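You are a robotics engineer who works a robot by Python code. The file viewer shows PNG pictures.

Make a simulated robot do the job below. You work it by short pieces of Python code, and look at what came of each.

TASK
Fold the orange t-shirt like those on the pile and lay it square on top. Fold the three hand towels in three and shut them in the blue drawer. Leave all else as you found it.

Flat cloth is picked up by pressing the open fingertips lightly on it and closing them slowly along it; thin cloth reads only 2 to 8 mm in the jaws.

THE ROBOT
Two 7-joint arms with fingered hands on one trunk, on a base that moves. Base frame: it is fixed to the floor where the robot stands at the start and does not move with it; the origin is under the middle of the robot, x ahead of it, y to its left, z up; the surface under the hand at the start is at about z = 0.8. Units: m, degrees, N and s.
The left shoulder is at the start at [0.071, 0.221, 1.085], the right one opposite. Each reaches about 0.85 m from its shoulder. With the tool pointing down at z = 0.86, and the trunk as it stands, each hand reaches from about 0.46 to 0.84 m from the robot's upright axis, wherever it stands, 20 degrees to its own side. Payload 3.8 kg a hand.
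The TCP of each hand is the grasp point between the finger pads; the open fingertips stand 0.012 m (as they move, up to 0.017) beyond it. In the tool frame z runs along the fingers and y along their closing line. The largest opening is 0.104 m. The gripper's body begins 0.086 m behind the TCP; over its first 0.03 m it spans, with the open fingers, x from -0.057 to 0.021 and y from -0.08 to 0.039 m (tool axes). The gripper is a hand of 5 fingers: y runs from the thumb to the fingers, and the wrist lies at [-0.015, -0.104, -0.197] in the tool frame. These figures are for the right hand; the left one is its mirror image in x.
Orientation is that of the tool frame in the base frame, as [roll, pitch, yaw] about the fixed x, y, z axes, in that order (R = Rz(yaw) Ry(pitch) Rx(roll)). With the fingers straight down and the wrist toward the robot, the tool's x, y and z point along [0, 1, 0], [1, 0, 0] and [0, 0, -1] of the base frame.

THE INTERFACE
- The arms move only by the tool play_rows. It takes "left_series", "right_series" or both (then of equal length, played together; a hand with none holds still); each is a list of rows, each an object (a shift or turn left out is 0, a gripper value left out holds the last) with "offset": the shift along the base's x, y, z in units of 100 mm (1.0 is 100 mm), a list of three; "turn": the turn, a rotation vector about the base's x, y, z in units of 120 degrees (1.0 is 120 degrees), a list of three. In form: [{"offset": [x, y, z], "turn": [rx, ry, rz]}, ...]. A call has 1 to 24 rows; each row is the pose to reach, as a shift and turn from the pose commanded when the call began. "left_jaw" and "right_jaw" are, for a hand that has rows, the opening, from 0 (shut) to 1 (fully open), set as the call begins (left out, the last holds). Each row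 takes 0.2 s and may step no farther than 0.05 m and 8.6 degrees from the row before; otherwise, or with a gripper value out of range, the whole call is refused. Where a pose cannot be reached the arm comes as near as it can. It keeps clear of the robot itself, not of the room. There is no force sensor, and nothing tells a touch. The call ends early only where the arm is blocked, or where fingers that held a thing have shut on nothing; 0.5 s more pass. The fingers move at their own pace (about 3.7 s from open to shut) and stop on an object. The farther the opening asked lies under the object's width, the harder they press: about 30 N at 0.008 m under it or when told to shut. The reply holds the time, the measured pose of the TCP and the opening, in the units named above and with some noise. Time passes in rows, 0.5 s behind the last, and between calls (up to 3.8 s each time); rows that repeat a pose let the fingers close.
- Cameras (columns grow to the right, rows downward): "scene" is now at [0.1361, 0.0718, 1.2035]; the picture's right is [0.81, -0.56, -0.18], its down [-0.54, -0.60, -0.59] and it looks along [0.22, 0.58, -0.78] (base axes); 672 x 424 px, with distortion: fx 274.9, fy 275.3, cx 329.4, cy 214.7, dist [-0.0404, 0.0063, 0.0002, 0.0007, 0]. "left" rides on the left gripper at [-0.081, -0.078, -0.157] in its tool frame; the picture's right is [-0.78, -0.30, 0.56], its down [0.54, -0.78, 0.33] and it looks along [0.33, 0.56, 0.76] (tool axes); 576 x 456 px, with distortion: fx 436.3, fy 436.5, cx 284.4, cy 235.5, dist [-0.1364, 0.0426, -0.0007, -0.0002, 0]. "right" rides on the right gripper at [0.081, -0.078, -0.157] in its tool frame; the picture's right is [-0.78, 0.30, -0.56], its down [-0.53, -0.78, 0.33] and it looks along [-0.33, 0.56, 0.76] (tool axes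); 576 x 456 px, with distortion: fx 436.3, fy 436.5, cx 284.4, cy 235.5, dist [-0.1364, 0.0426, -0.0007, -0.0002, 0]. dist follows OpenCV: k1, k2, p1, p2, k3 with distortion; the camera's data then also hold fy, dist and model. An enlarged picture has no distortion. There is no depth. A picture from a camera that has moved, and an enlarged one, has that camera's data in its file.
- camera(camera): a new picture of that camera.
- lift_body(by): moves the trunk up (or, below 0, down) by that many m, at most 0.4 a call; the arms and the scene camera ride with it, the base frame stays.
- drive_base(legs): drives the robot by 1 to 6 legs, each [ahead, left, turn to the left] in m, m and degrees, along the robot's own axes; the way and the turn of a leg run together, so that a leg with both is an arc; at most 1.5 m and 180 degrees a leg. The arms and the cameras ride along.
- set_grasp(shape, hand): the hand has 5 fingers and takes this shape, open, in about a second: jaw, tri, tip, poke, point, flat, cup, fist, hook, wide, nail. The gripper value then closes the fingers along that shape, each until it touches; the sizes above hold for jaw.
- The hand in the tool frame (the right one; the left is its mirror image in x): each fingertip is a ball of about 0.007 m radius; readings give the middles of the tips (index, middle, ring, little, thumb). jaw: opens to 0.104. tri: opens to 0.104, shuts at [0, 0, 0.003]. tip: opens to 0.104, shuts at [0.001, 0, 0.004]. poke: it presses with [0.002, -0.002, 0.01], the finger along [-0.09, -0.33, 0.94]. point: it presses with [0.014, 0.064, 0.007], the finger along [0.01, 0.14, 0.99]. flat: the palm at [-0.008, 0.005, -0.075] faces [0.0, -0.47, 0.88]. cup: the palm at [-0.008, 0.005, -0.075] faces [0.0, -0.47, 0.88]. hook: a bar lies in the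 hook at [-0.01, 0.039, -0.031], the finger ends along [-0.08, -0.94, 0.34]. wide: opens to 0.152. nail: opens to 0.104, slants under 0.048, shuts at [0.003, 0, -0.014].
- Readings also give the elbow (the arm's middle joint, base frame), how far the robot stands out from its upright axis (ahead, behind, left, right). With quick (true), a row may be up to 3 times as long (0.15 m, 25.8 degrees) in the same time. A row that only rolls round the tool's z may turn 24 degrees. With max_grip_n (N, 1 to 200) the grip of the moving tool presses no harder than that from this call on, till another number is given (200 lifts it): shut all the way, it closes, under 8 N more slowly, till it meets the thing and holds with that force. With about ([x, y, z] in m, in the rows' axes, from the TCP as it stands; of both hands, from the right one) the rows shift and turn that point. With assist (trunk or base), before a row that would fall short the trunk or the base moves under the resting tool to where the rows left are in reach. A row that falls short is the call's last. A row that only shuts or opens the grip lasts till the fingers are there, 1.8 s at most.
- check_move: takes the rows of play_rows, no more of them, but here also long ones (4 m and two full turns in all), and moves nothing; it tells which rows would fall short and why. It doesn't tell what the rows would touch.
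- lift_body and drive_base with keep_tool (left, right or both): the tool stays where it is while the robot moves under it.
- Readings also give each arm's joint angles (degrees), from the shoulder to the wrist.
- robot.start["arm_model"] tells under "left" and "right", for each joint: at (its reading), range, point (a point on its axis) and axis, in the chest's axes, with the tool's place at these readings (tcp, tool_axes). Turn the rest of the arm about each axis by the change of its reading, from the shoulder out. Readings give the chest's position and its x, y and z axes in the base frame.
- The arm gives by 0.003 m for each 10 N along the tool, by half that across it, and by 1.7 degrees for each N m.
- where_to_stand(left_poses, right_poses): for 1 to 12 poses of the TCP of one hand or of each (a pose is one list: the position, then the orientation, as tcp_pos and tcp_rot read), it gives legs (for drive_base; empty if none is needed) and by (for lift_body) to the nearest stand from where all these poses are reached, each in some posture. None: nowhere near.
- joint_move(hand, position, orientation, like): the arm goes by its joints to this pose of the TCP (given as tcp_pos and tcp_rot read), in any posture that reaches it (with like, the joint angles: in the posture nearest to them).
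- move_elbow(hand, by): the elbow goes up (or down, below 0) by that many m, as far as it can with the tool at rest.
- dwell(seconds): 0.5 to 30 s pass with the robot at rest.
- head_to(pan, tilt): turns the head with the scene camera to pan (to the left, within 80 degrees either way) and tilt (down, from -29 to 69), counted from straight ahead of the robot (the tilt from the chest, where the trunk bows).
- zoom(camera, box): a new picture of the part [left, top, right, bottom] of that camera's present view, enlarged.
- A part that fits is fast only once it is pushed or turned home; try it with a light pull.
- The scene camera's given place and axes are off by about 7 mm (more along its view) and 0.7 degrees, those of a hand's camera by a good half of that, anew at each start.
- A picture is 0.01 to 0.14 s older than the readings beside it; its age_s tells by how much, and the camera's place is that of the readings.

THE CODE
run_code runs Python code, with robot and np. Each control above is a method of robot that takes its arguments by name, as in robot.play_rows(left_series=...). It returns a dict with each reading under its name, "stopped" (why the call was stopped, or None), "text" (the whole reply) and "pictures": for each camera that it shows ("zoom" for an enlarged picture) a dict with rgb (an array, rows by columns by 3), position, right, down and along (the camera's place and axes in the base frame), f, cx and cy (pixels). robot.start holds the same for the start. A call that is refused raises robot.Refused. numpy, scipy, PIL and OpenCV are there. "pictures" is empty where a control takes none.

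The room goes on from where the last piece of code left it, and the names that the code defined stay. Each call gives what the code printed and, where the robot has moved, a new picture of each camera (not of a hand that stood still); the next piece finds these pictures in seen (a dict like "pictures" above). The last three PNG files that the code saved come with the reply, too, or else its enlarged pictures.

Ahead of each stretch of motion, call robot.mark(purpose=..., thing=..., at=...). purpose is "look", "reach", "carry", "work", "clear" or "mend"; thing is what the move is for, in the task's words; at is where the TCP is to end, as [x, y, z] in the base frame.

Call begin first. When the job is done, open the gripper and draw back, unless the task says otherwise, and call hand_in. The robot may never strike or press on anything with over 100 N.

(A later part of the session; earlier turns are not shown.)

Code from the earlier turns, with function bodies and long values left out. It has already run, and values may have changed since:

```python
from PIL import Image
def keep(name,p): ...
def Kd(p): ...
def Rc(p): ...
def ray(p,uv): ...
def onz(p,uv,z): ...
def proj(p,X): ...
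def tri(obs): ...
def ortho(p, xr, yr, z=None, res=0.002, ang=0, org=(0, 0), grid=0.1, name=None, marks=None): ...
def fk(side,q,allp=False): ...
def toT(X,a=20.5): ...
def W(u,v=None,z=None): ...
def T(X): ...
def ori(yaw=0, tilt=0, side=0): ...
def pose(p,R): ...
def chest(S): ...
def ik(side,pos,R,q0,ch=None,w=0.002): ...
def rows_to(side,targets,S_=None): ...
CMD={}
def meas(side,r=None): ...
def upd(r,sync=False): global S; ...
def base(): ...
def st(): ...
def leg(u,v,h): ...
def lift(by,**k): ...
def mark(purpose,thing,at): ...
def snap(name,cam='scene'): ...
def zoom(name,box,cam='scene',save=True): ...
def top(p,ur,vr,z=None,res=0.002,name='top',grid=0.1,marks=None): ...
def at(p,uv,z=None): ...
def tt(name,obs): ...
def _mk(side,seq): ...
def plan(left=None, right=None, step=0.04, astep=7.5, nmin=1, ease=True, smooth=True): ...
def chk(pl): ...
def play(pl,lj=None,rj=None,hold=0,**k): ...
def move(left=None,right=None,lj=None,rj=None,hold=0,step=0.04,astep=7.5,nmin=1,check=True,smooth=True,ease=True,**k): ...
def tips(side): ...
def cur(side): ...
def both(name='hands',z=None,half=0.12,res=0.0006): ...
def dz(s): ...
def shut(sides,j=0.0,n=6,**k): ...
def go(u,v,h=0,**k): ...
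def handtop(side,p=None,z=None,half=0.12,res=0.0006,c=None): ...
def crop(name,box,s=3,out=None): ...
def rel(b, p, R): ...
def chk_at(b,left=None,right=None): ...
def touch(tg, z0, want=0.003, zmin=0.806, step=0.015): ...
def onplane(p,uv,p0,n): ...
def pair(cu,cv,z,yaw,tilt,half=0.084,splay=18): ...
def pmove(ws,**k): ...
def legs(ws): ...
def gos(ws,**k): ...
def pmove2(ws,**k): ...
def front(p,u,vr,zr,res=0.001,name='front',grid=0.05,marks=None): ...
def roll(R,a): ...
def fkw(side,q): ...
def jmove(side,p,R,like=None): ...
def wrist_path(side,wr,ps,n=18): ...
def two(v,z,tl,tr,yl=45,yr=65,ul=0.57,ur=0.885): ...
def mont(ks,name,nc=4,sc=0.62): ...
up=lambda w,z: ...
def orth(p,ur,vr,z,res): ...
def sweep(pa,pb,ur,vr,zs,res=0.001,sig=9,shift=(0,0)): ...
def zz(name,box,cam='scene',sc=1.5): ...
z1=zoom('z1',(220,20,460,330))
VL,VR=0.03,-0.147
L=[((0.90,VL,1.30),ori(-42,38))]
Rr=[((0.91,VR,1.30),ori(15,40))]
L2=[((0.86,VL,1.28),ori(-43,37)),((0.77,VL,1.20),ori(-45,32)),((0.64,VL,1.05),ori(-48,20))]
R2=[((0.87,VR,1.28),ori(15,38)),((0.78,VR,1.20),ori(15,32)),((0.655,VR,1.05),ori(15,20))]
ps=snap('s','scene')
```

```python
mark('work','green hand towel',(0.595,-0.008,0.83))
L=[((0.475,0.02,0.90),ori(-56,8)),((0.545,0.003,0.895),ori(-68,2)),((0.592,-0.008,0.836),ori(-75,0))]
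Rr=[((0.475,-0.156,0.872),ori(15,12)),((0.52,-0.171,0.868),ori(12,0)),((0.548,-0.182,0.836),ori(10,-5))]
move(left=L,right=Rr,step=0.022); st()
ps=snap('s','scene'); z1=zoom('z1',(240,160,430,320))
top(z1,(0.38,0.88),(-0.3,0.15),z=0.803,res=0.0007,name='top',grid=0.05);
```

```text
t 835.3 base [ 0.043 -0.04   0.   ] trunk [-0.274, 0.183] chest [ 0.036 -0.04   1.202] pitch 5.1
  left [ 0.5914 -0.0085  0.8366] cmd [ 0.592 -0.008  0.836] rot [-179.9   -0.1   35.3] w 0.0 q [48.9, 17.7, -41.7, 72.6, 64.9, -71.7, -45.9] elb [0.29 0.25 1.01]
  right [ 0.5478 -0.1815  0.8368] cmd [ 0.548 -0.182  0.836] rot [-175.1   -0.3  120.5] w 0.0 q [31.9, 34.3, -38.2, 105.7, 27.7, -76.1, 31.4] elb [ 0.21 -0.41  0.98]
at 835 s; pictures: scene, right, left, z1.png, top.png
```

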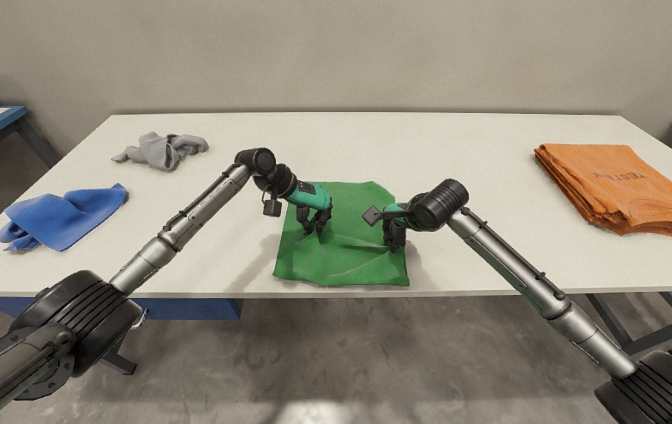

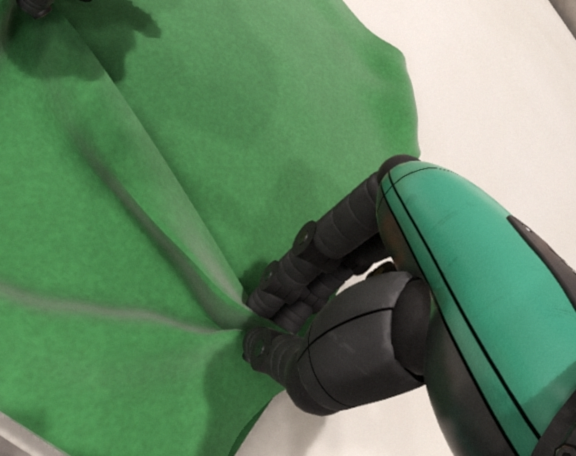

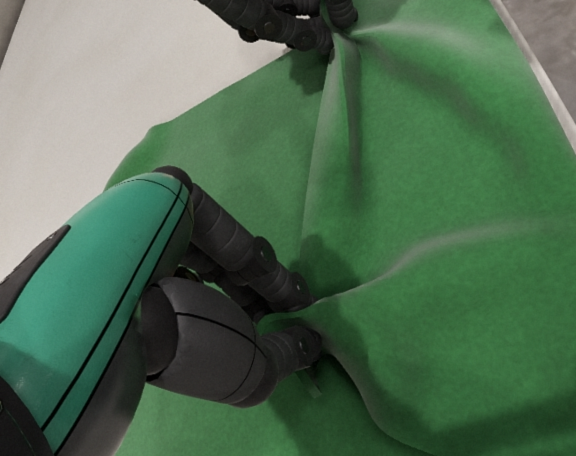

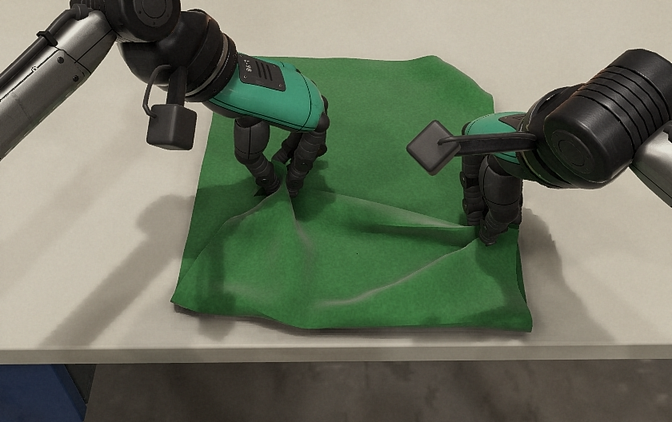

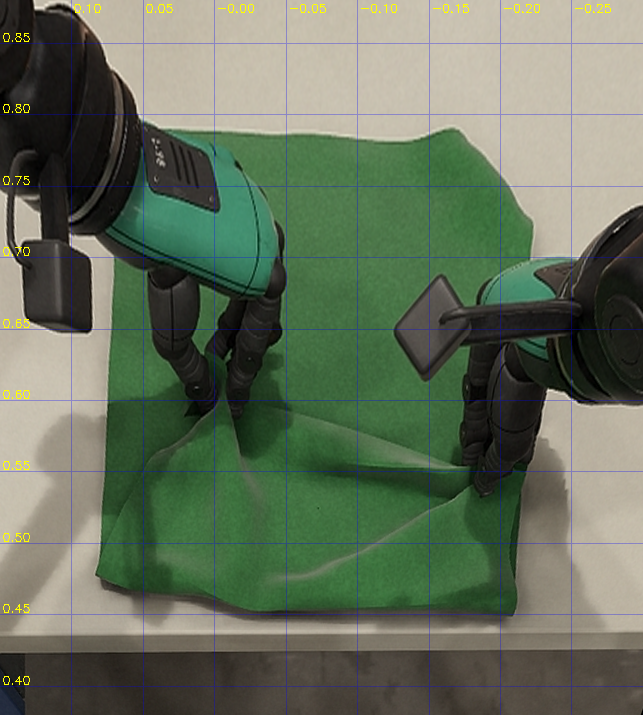

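```python
def unpinch(tg,n=11,j=0.6):
    # tg: side->(z, shift along the tool's y); the tips rest on the cloth while the jaw opens
    move(**{s:[((*cur(s)[:2],tg[s][0]),None)] for s in tg},step=0.012,check=False)
    pl={}
    for s in tg:
        p,R=CMD[s]; y=R[:,1].copy(); y[2]=0; y/=np.linalg.norm(y)
        pl[s]=[(p+y*tg[s][1]*(i+1)/n,R) for i in range(n)]
    print({s:round(float(dz(s)),4) for s in tg})
    return play(pl,lj=j if 'left' in tg else None,rj=j if 'right' in tg else None)
move(left=[((0.588,-0.008,0.828),ori(-80,0))],right=[((0.55,-0.183,0.829),ori(6,0))],step=0.012)
unpinch({'left':(0.8195,-0.034),'right':(0.8205,0.034)})
mark('reach','green hand towel',(0.75,0.04,0.815))
a,b=cur('left'),cur('right')
move(left=[((a[0],a[1],0.86),None),((0.66,0.045,0.92),ori(-45,0))],right=[((b[0],b[1],0.86),None),((0.66,-0.19,0.92),ori(10,0))],step=0.03); st()
ps=snap('s','scene'); z1=zoom('z1',(240,160,430,320))
top(z1,(0.38,0.88),(-0.3,0.15),z=0.803,res=0.0007,name='top',grid=0.05);
```

```text
{'left': 0.0017, 'right': 0.0019}
t 841.1 base [ 0.043 -0.04   0.   ] trunk [-0.274, 0.183] chest [ 0.036 -0.04   1.202] pitch 5.1
  left [0.6595 0.0449 0.92  ] cmd [0.66  0.045 0.92 ] rot [179.9   0.   65.3] w 0.0641 q [55.2, 20.2, -36.8, 74.9, 52.3, -72.3, -16.4] elb [0.31 0.26 1.04]
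  right [ 0.6596 -0.1898  0.9203] cmd [ 0.66 -0.19  0.92] rot [179.9   0.1 120.4] w 0.0626 q [49.9, 26.0, -36.4, 86.7, 31.6, -75.6, 21.7] elb [ 0.28 -0.37  1.02]
at 841 s; pictures: scene, right, left, z1.png, top.png
```

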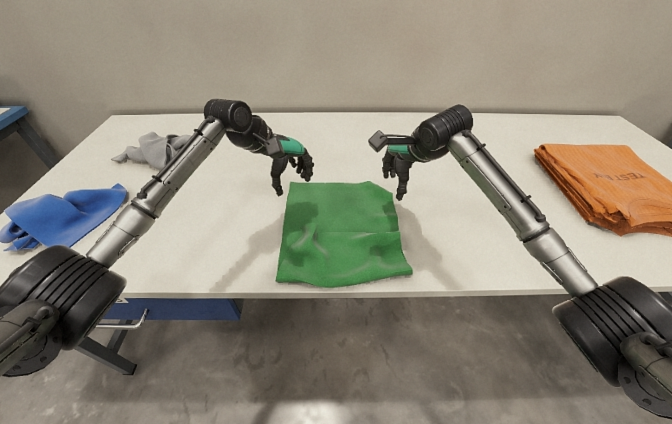

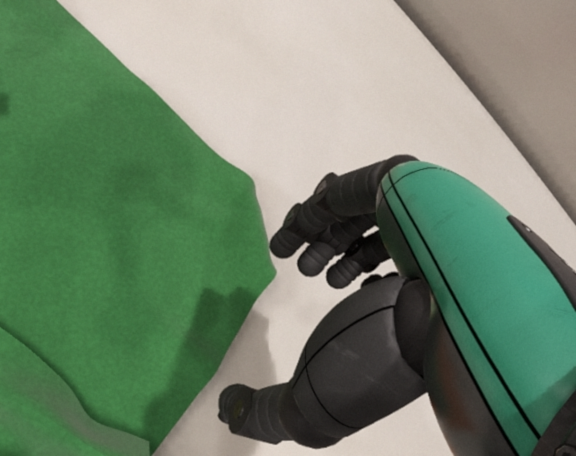

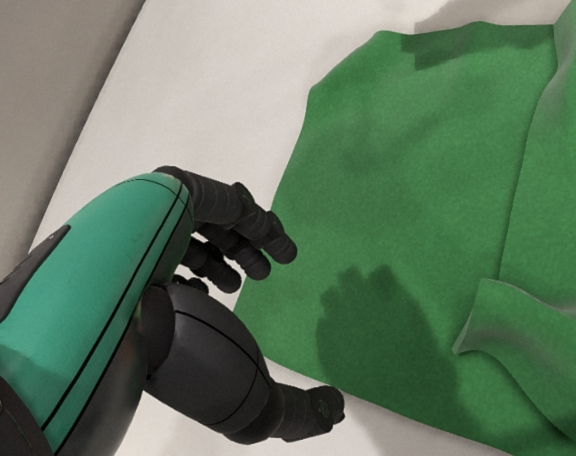

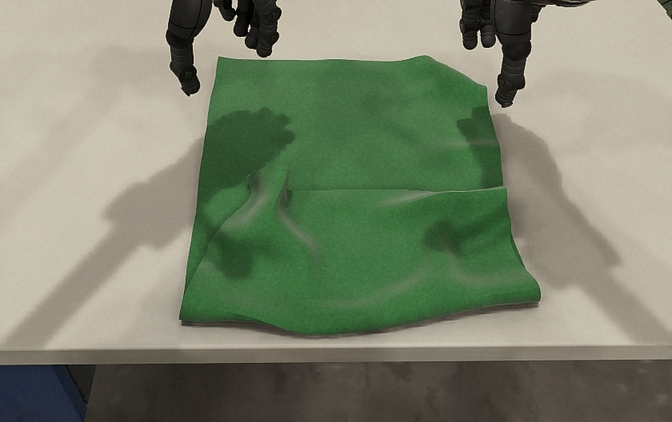

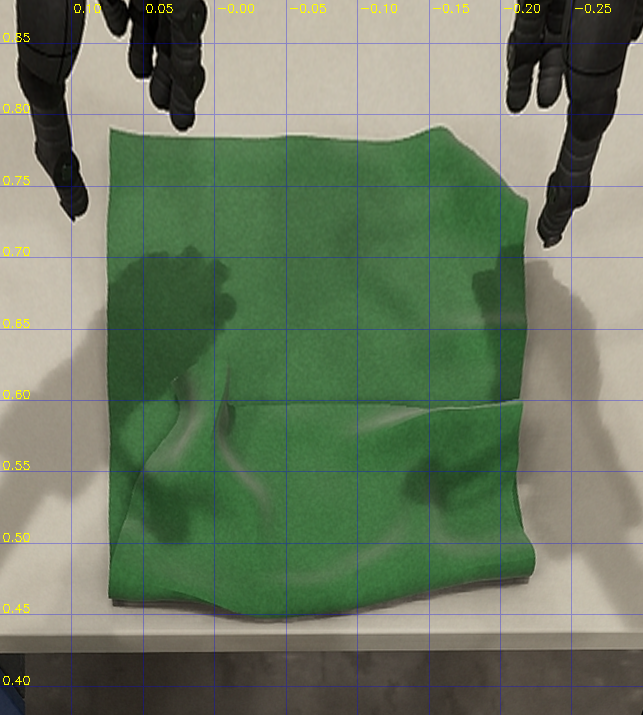

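```python
mark('work','green hand towel',(0.578,0.062,0.821))
move(left=[((0.59,0.012,0.875),ori(-68,0)),((0.578,0.012,0.845),ori(-70,0)),((0.578,0.032,0.8215),ori(-70,0)),((0.578,0.062,0.821),ori(-70,0)),((0.60,0.065,0.87),ori(-55,0)),((0.655,0.045,0.90),ori(-18,0))],
     right=[((0.66,-0.18,0.915),ori(12,0))]*5+[((0.655,-0.145,0.90),ori(16,0))],lj=0.3,rj=0.42,step=0.022)
mark('reach','green hand towel',(0.763,0.045,0.815))
go(0.14,-0.045,0); st()
ps=snap('s','scene'); z1=zoom('z1',(230,170,440,360))
both(z=0.806,half=0.11,res=0.0005)
```

```text
t 847.1 base [ 0.137 -0.048  0.   ] trunk [-0.274, 0.182] chest [ 0.132 -0.045  1.202] pitch 5.2
  left [0.7506 0.0405 0.8993] cmd [0.7506 0.0405 0.8993] rot [180.    0.2  92.4] w 0.0299 q [48.6, 18.6, -37.2, 83.6, 29.3, -73.6, 16.4] elb [0.38 0.25 1.01]
  right [ 0.7511 -0.1496  0.8995] cmd [ 0.7511 -0.1496  0.8995] rot [-180.    -0.1  126.4] w 0.0443 q [49.6, 22.2, -39.3, 84.6, 31.5, -72.7, 18.9] elb [ 0.38 -0.36  1.02]
at 847 s; pictures: scene, right, left, z1.png, hands.png
```

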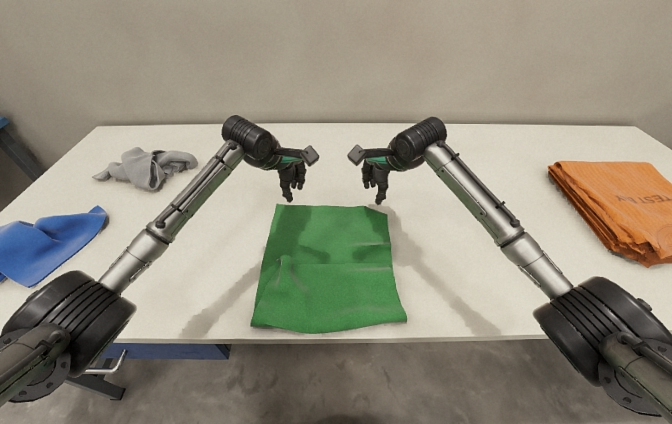

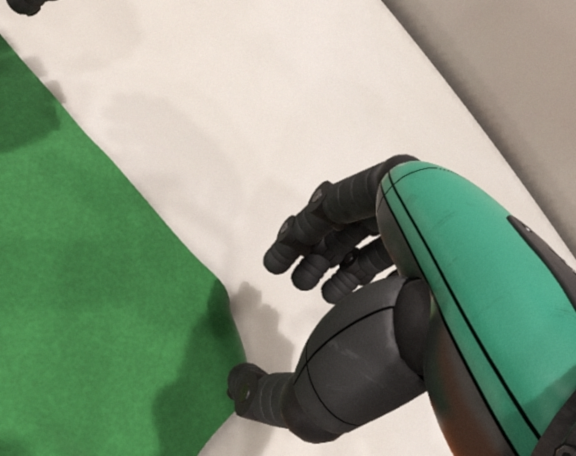

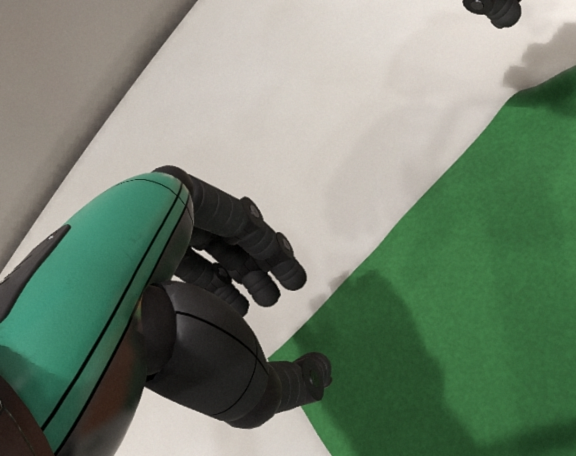

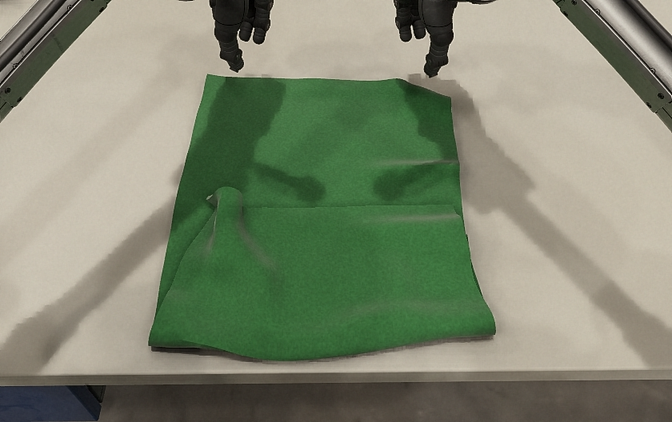

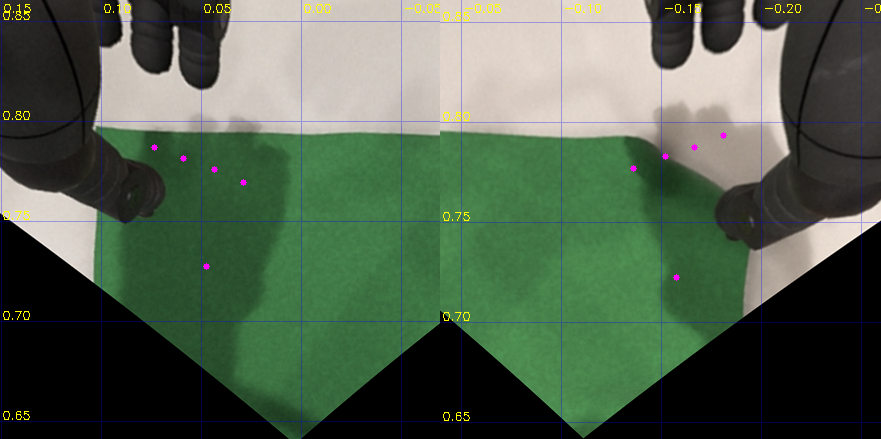

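```python
tg={'left':(0.762,0.068),'right':(0.761,-0.118)}
move(left=[((0.76,0.062,0.865),None),((*tg['left'],0.83),None)],right=[((0.759,-0.125,0.865),None),((*tg['right'],0.831),None)],lj=0.45,rj=0.45,step=0.018)
touch(tg,{'left':0.8125,'right':0.8138},want=0.003)
shut(['left','right'],0.0,n=9)
mark('work','green hand towel',(0.55,0.07,0.84))
move(left=[((0.758,0.068,0.845),ori(-18,6)),((0.725,0.068,0.885),ori(-18,16))],right=[((0.757,-0.118,0.845),ori(16,6)),((0.724,-0.118,0.885),ori(16,16))],step=0.02); st()
z1=zoom('z1',(230,150,440,360))
```

```text
{'left': (0.8125, 0.0033), 'right': (0.8138, 0.0031)}
t 855.1 base [ 0.137 -0.048  0.   ] trunk [-0.274, 0.182] chest [ 0.131 -0.045  1.202] pitch 5.1
  left [0.7241 0.0679 0.8863] cmd [0.725 0.068 0.885] rot [164.    0.1  92.6] w 0.0 q [31.0, 28.3, -32.1, 101.3, 21.6, -56.8, 20.3] elb [0.31 0.3  0.97]
  right [ 0.7231 -0.1181  0.8861] cmd [ 0.724 -0.118  0.885] rot [163.9  -0.1 126.4] w 0.0 q [35.3, 25.5, -39.5, 100.0, 15.5, -58.6, 29.0] elb [ 0.33 -0.38  0.98]
at 855 s; pictures: scene, right, left, z1.png
```

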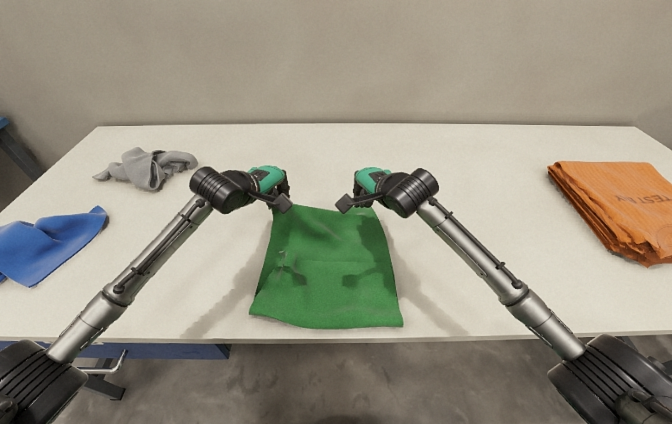

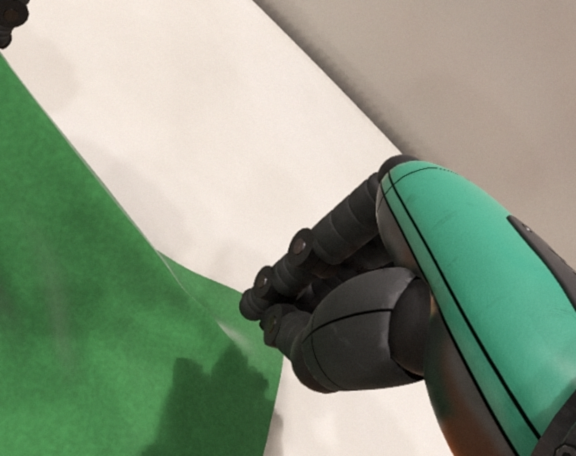

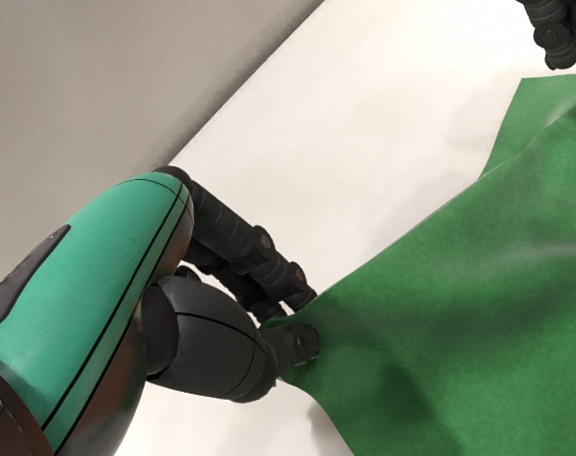

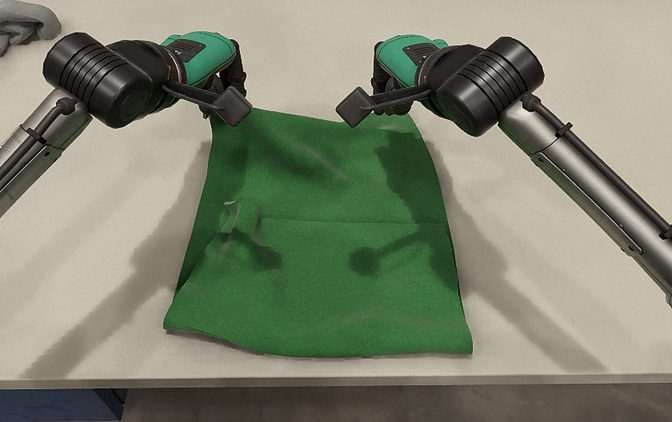

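```python
print(at(snap('l','left'),[(523,78)],0.806).round(3))
mark('mend','green hand towel',(0.74,-0.155,0.815))
move(left=[((0.755,0.068,0.84),ori(-18,6))],right=[((0.738,-0.15,0.865),ori(14,0))],rj=0.62,step=0.012,hold=3); st()
Image.fromarray(handtop('right',z=0.806,half=0.12,res=0.0004)).save('ht.png'); ps=snap('s','scene'); top(ps,(0.38,0.88),(-0.3,0.15),z=0.80,res=0.0008,name='top',grid=0.05);
```

```text
[[ 0.809 -0.14   0.806]]
t 857.1 base [ 0.137 -0.048  0.   ] trunk [-0.274, 0.182] chest [ 0.131 -0.045  1.202] pitch 5.1
  left [0.7543 0.0675 0.8405] cmd [0.755 0.068 0.84 ] rot [173.9   0.2  92.4] w 0.0 q [39.9, 22.1, -35.5, 83.4, 26.9, -59.2, 14.1] elb [0.35 0.27 0.99]
  right [ 0.7369 -0.1496  0.8664] cmd [ 0.738 -0.15   0.865] rot [179.8   0.  124.4] w 0.063 q [45.2, 23.0, -40.2, 86.3, 27.9, -70.0, 22.4] elb [ 0.36 -0.36  1.  ]
at 857 s; pictures: scene, right, left, ht.png, top.png
```

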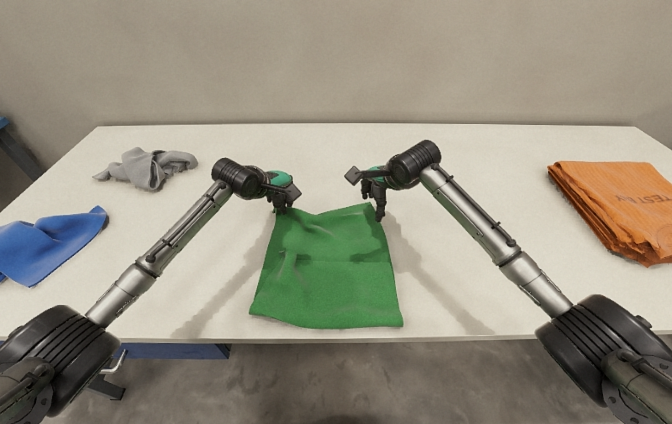

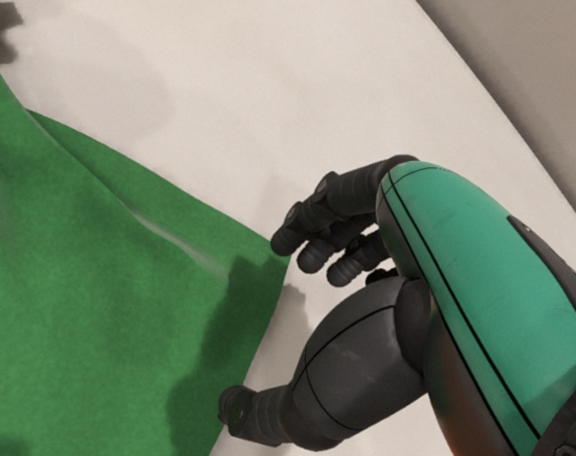

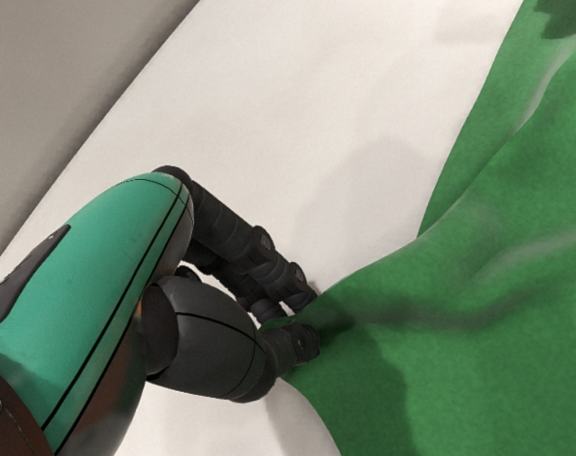

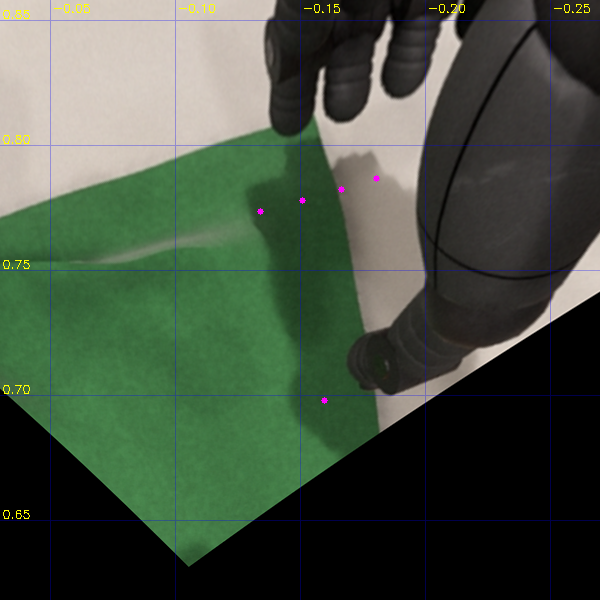

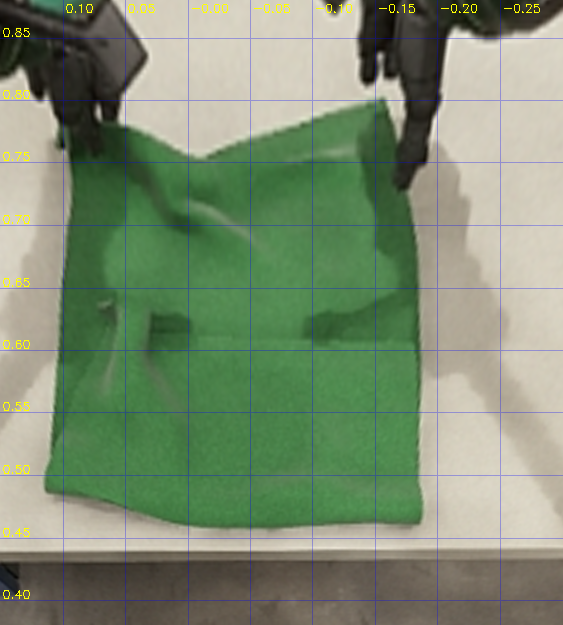

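```python
move(right=[((0.752,-0.135,0.831),None)],step=0.02)
touch({'right':(0.752,-0.135)},0.8138,want=0.003)
shut(['right'],0.0,n=11)
mark('work','green hand towel',(0.56,0.072,0.845))
move(left=[((0.748,0.07,0.852),ori(-18,8)),((0.715,0.072,0.885),ori(-18,18))],right=[((0.746,-0.142,0.845),ori(14,8)),((0.712,-0.152,0.872),ori(14,18))],step=0.02); st()
```

```text
{'right': (0.8138, 0.0026)}
t 865.7 base [ 0.137 -0.048  0.   ] trunk [-0.274, 0.182] chest [ 0.131 -0.045  1.202] pitch 5.1
  left [0.7145 0.0721 0.8857] cmd [0.715 0.072 0.885] rot [161.8   0.   92.4] w 0.0 q [28.2, 30.7, -31.9, 104.6, 20.2, -54.1, 22.2] elb [0.3  0.31 0.97]
  right [ 0.7106 -0.1517  0.8729] cmd [ 0.712 -0.152  0.872] rot [161.8  -0.1 124.2] w 0.0 q [29.5, 30.7, -37.2, 104.3, 13.2, -54.8, 32.0] elb [ 0.3  -0.4   0.97]
at 866 s; pictures: scene, right, left
```

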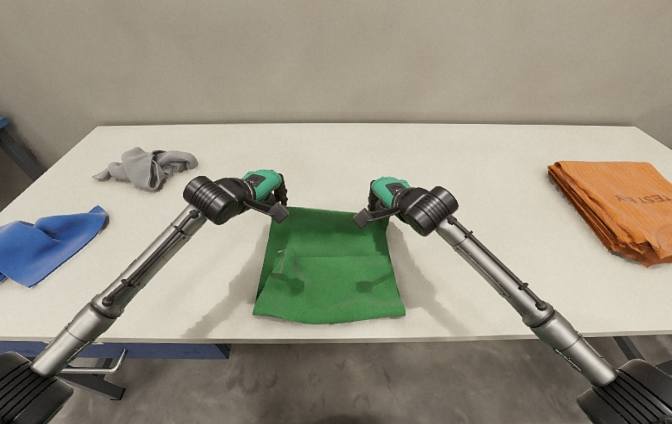

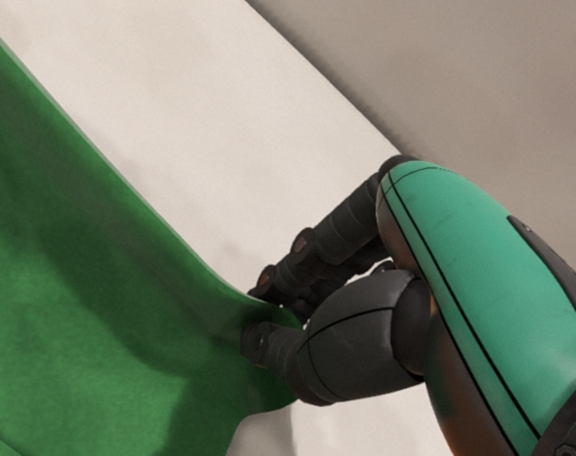

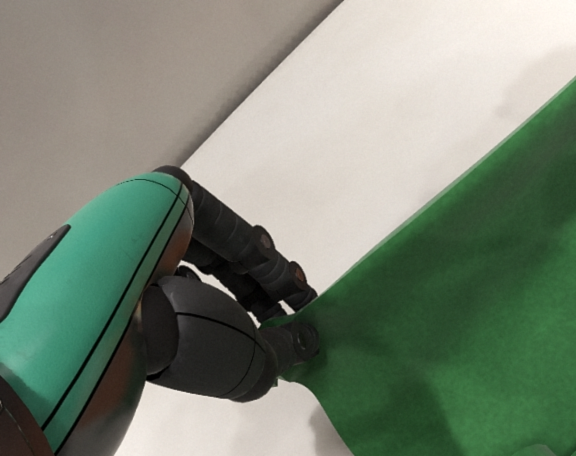

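```python
ps=snap('s','scene'); z1=zoom('z1',(230,160,440,340)); top(z1,(0.42,0.85),(-0.25,0.17),z=0.803,res=0.0007,name='top',grid=0.05);
zl=zoom('zl',(200,230,400,400),'left',save=False); zr=zoom('zr',(170,240,370,420),'right',save=False); Image.fromarray(np.hstack([zl['rgb'],zr['rgb']])).save('cmp.png')
```

```text
at 866 s; pictures: z1.png, top.png, cmp.png
```

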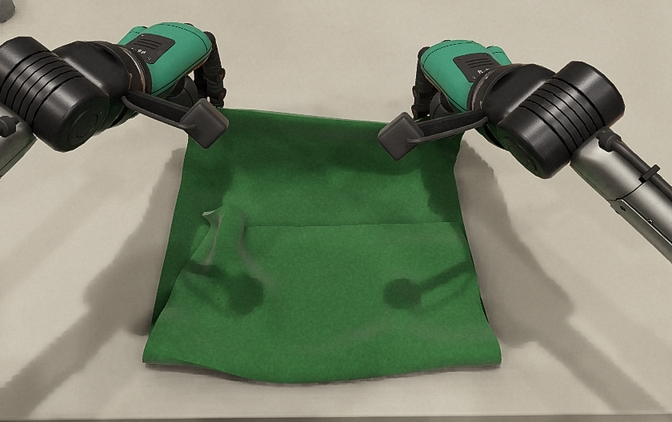

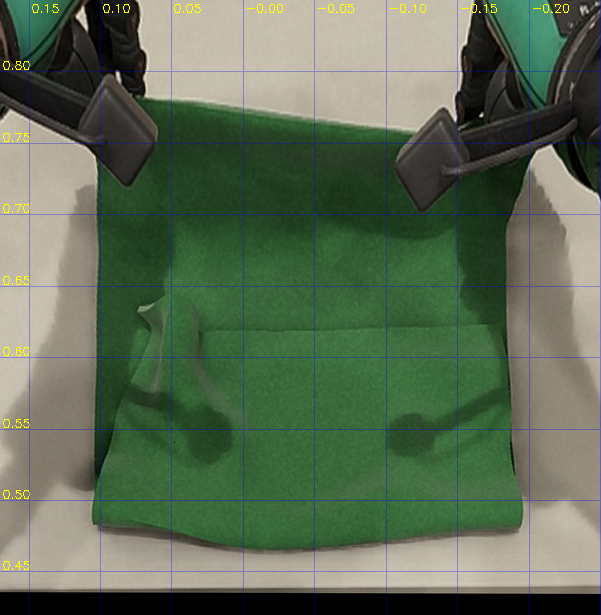

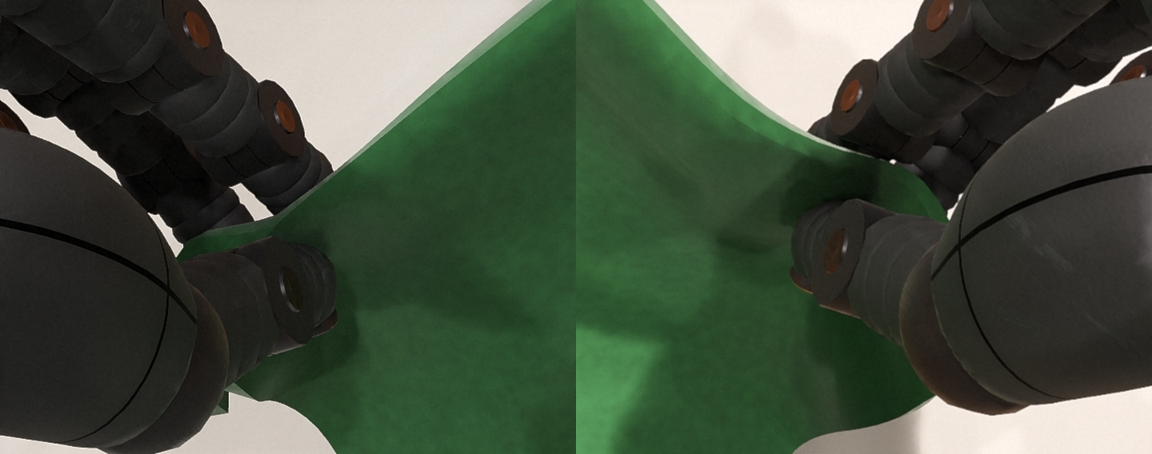

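```python
L=[((0.66,0.072,0.91),ori(-18,32)),((0.60,0.072,0.895),ori(-18,42)),((0.565,0.072,0.855),ori(-18,46))]
Rr=[((0.66,-0.154,0.905),ori(14,32)),((0.60,-0.154,0.892),ori(14,42)),((0.565,-0.154,0.855),ori(14,46))]
move(left=L,right=Rr,step=0.022); st()
ps=snap('s','scene'); z1=zoom('z1',(220,190,450,360)); top(z1,(0.42,0.75),(-0.25,0.17),z=0.812,res=0.0006,name='top',grid=0.05);
```

```text
t 868.2 base [ 0.137 -0.048  0.   ] trunk [-0.274, 0.182] chest [ 0.131 -0.045  1.203] pitch 5.1
  left [0.5638 0.0714 0.8557] cmd [0.565 0.072 0.855] rot [134.3  -0.1  92.3] w 0.0 q [-24.6, 21.1, -13.8, 124.7, -22.1, -9.1, 33.0] elb [0.06 0.28 0.95]
  right [ 0.5635 -0.154   0.856 ] cmd [ 0.565 -0.154  0.855] rot [134.2   0.1 124.3] w 0.0 q [-23.3, 21.3, -18.5, 124.8, -48.8, -14.9, 58.2] elb [ 0.06 -0.36  0.94]
at 869 s; pictures: scene, right, left, z1.png, top.png
```

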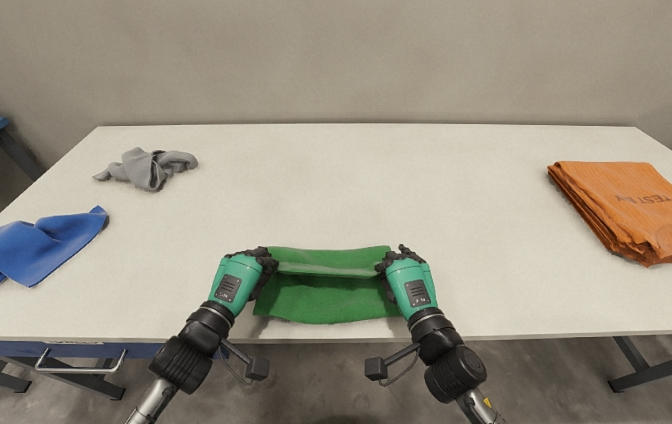

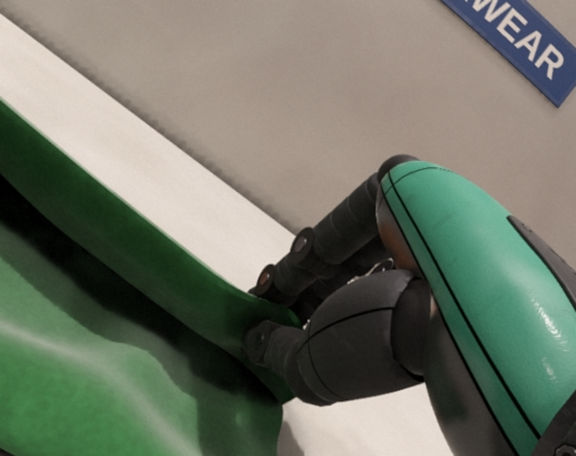

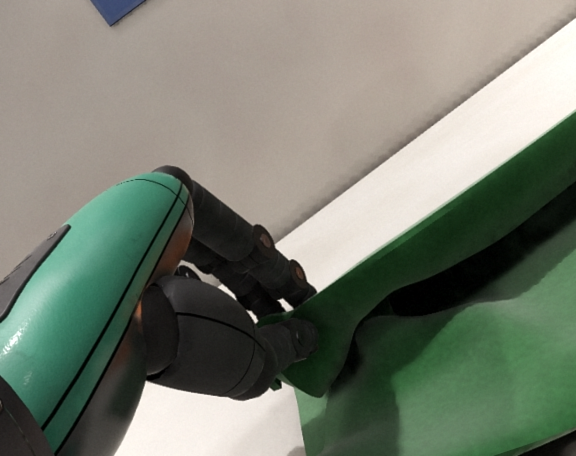

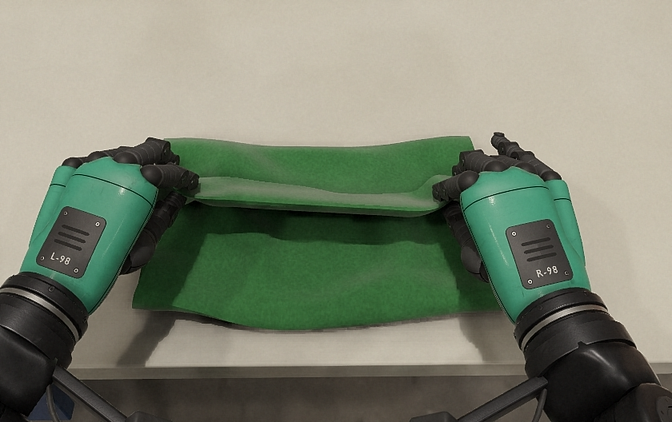

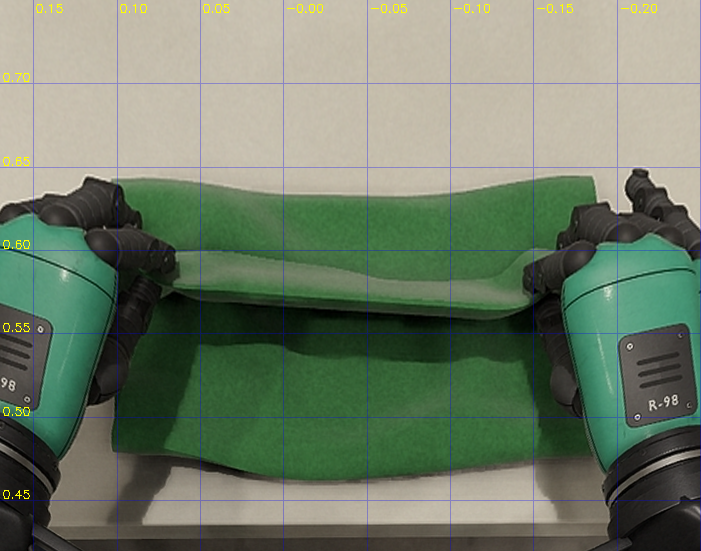

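```python
L=[((0.525,0.072,0.845),ori(-18,46))]; Rr=[((0.525,-0.154,0.845),ori(14,46))]
c=chk(plan(L+[((0.46,0.075,0.85),ori(-18,25))],Rr+[((0.46,-0.157,0.85),ori(14,25))])); print(c[:300])
move(left=L,right=Rr,step=0.014); st()
z1=zoom('z1',(220,190,450,360),save=False); top(z1,(0.42,0.75),(-0.25,0.17),z=0.812,res=0.0006,name='top',grid=0.05);
```

```text
every row is in reach
t 870.7 base [ 0.137 -0.048  0.   ] trunk [-0.274, 0.182] chest [ 0.13  -0.045  1.202] pitch 5.1
  left [0.5237 0.0717 0.8463] cmd [0.525 0.072 0.845] rot [134.3  -0.1  92.3] w 0.0 q [-33.8, 17.7, -11.6, 127.5, -24.9, -3.6, 31.0] elb [0.02 0.26 0.96]
  right [ 0.5233 -0.154   0.8457] cmd [ 0.525 -0.154  0.845] rot [133.8   0.2 124.3] w 0.0 q [-34.3, 12.7, -13.8, 127.1, -56.9, -5.4, 57.9] elb [ 0.01 -0.32  0.96]
at 871 s; pictures: scene, right, left, top.png
```

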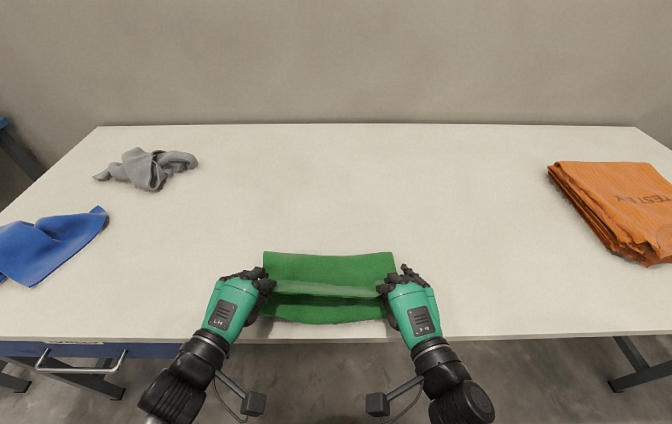

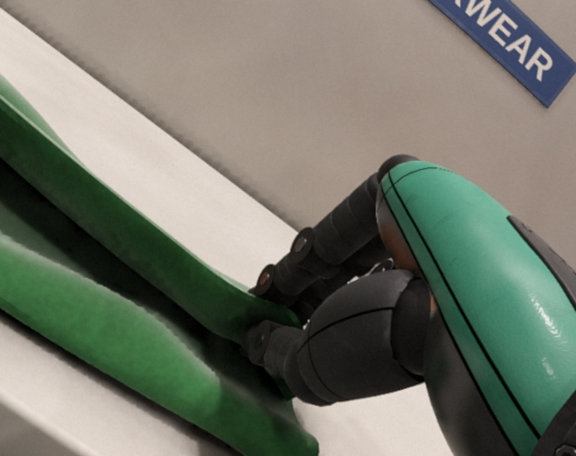

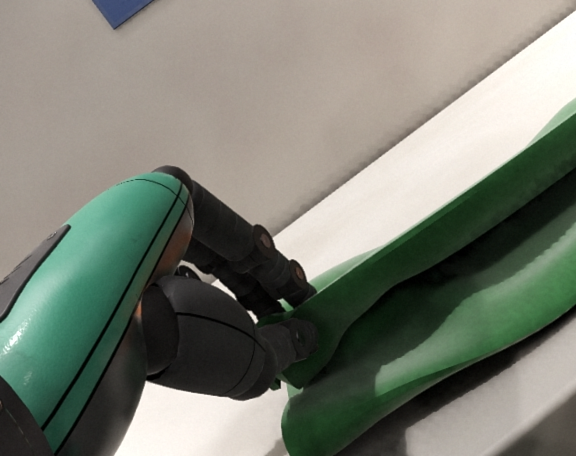

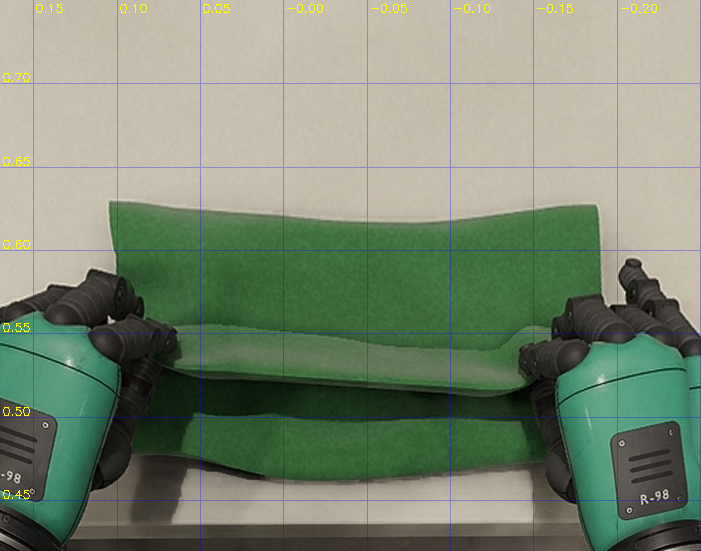

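```python
st()
p=snap('cur','scene')
```

```text
t 870.7 base [ 0.137 -0.048  0.   ] trunk [-0.274, 0.182] chest [ 0.13  -0.045  1.202] pitch 5.1
  left [0.5237 0.0717 0.8463] cmd [0.525 0.072 0.845] rot [134.3  -0.1  92.3] w 0.0 q [-33.8, 17.7, -11.6, 127.5, -24.9, -3.6, 31.0] elb [0.02 0.26 0.96]
  right [ 0.5233 -0.154   0.8457] cmd [ 0.525 -0.154  0.845] rot [133.8   0.2 124.3] w 0.0 q [-34.3, 12.7, -13.8, 127.1, -56.9, -5.4, 57.9] elb [ 0.01 -0.32  0.96]
at 871 s; pictures: none, as the robot has not moved
```

```python
ps=snap('cur','scene'); pl_=snap('hl','left'); pr_=snap('hr','right')
Image.fromarray(np.hstack([pl_['rgb'],pr_['rgb']])).save('hands.png')
Image.fromarray(ps['rgb']).resize((1344,848)).save('sc.png')
```

```text
at 871 s; pictures: hands.png, sc.png
```

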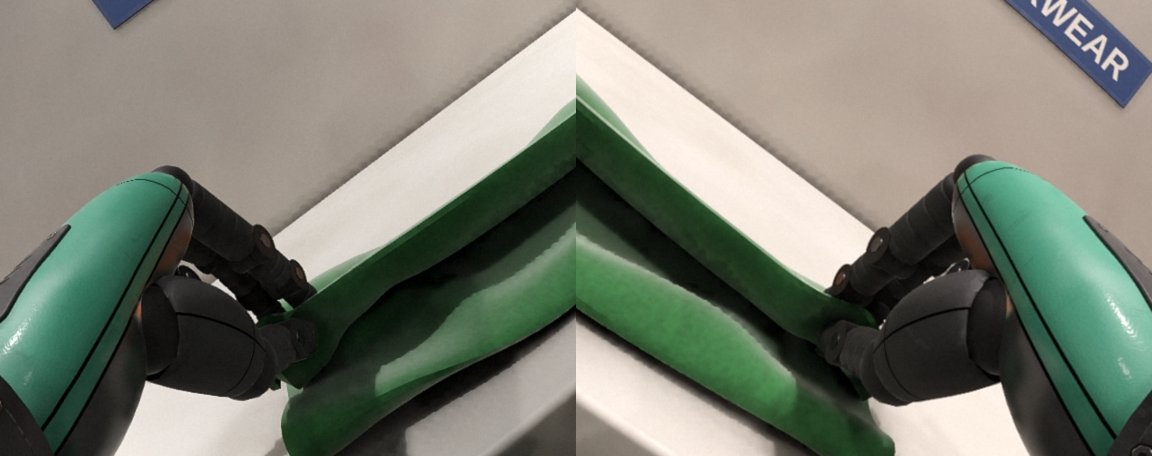

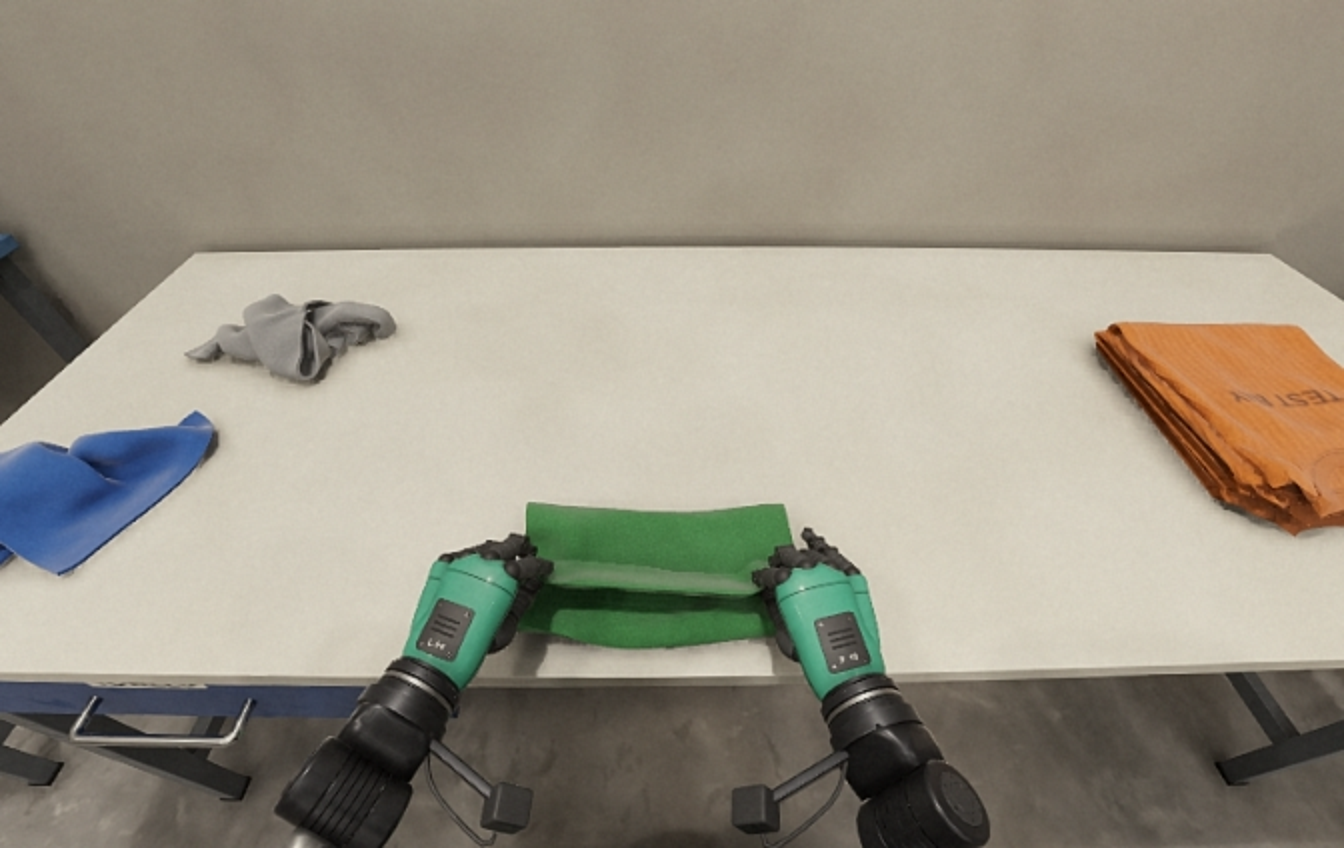

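```python
mark('clear','green hand towel',(0.46,0.075,0.85))
shut(['left','right'],0.27,n=5)
move(left=[((0.495,0.075,0.847),ori(-18,38)),((0.46,0.08,0.85),ori(-18,27))],right=[((0.495,-0.157,0.847),ori(14,38)),((0.46,-0.162,0.85),ori(14,27))],step=0.02,astep=5)
st()
```

```text
t 874.3 base [ 0.137 -0.048  0.   ] trunk [-0.274, 0.182] chest [ 0.131 -0.045  1.202] pitch 5.1
  left [0.4591 0.0803 0.8505] cmd [0.46 0.08 0.85] rot [152.8  -0.1  92.4] w 0.0281 q [-40.6, 32.6, -13.7, 143.7, -17.5, -30.5, 32.3] elb [0.01 0.33 1.  ]
  right [ 0.4597 -0.1621  0.8506] cmd [ 0.46  -0.162  0.85 ] rot [152.7   0.2 124.2] w 0.0306 q [-34.6, 38.7, -22.7, 143.4, -32.9, -38.9, 50.5] elb [ 0.04 -0.44  1.  ]
at 874 s; pictures: scene, right, left
```

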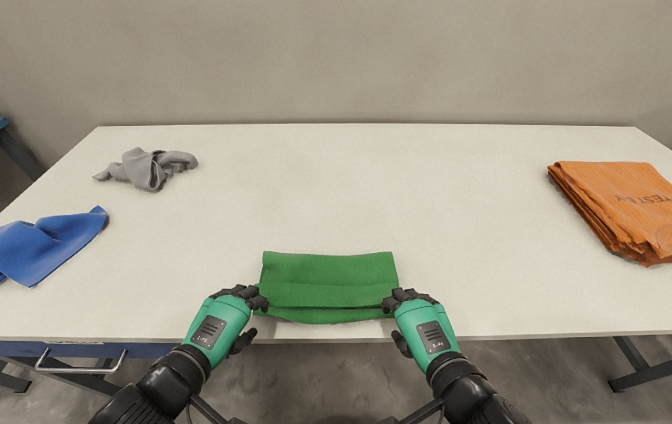

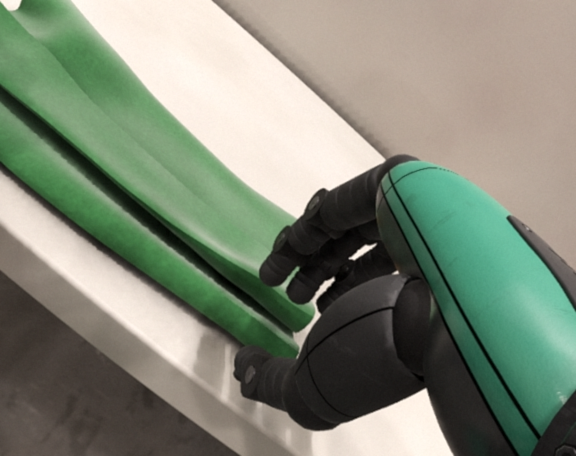

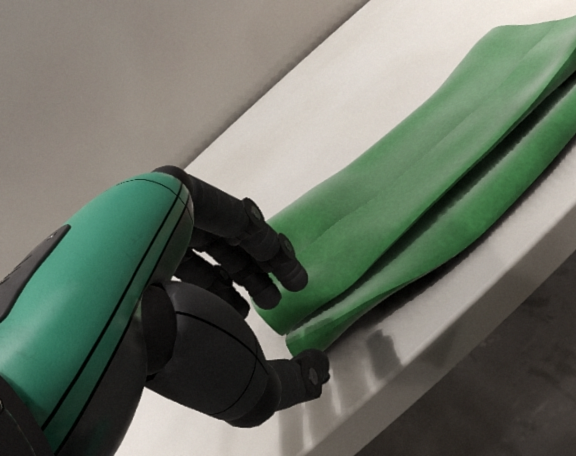

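```python
p=zoom('gz',[230,220,430,346],'scene',True)
top(p,(0.42,0.70),(-0.25,0.17),z=0.812,res=0.0006,name='gtop',grid=0.05)
p2=zoom('gz2',[0,120,260,300],'scene',True)
```

```text
at 874 s; pictures: gz.png, gtop.png, gz2.png
```

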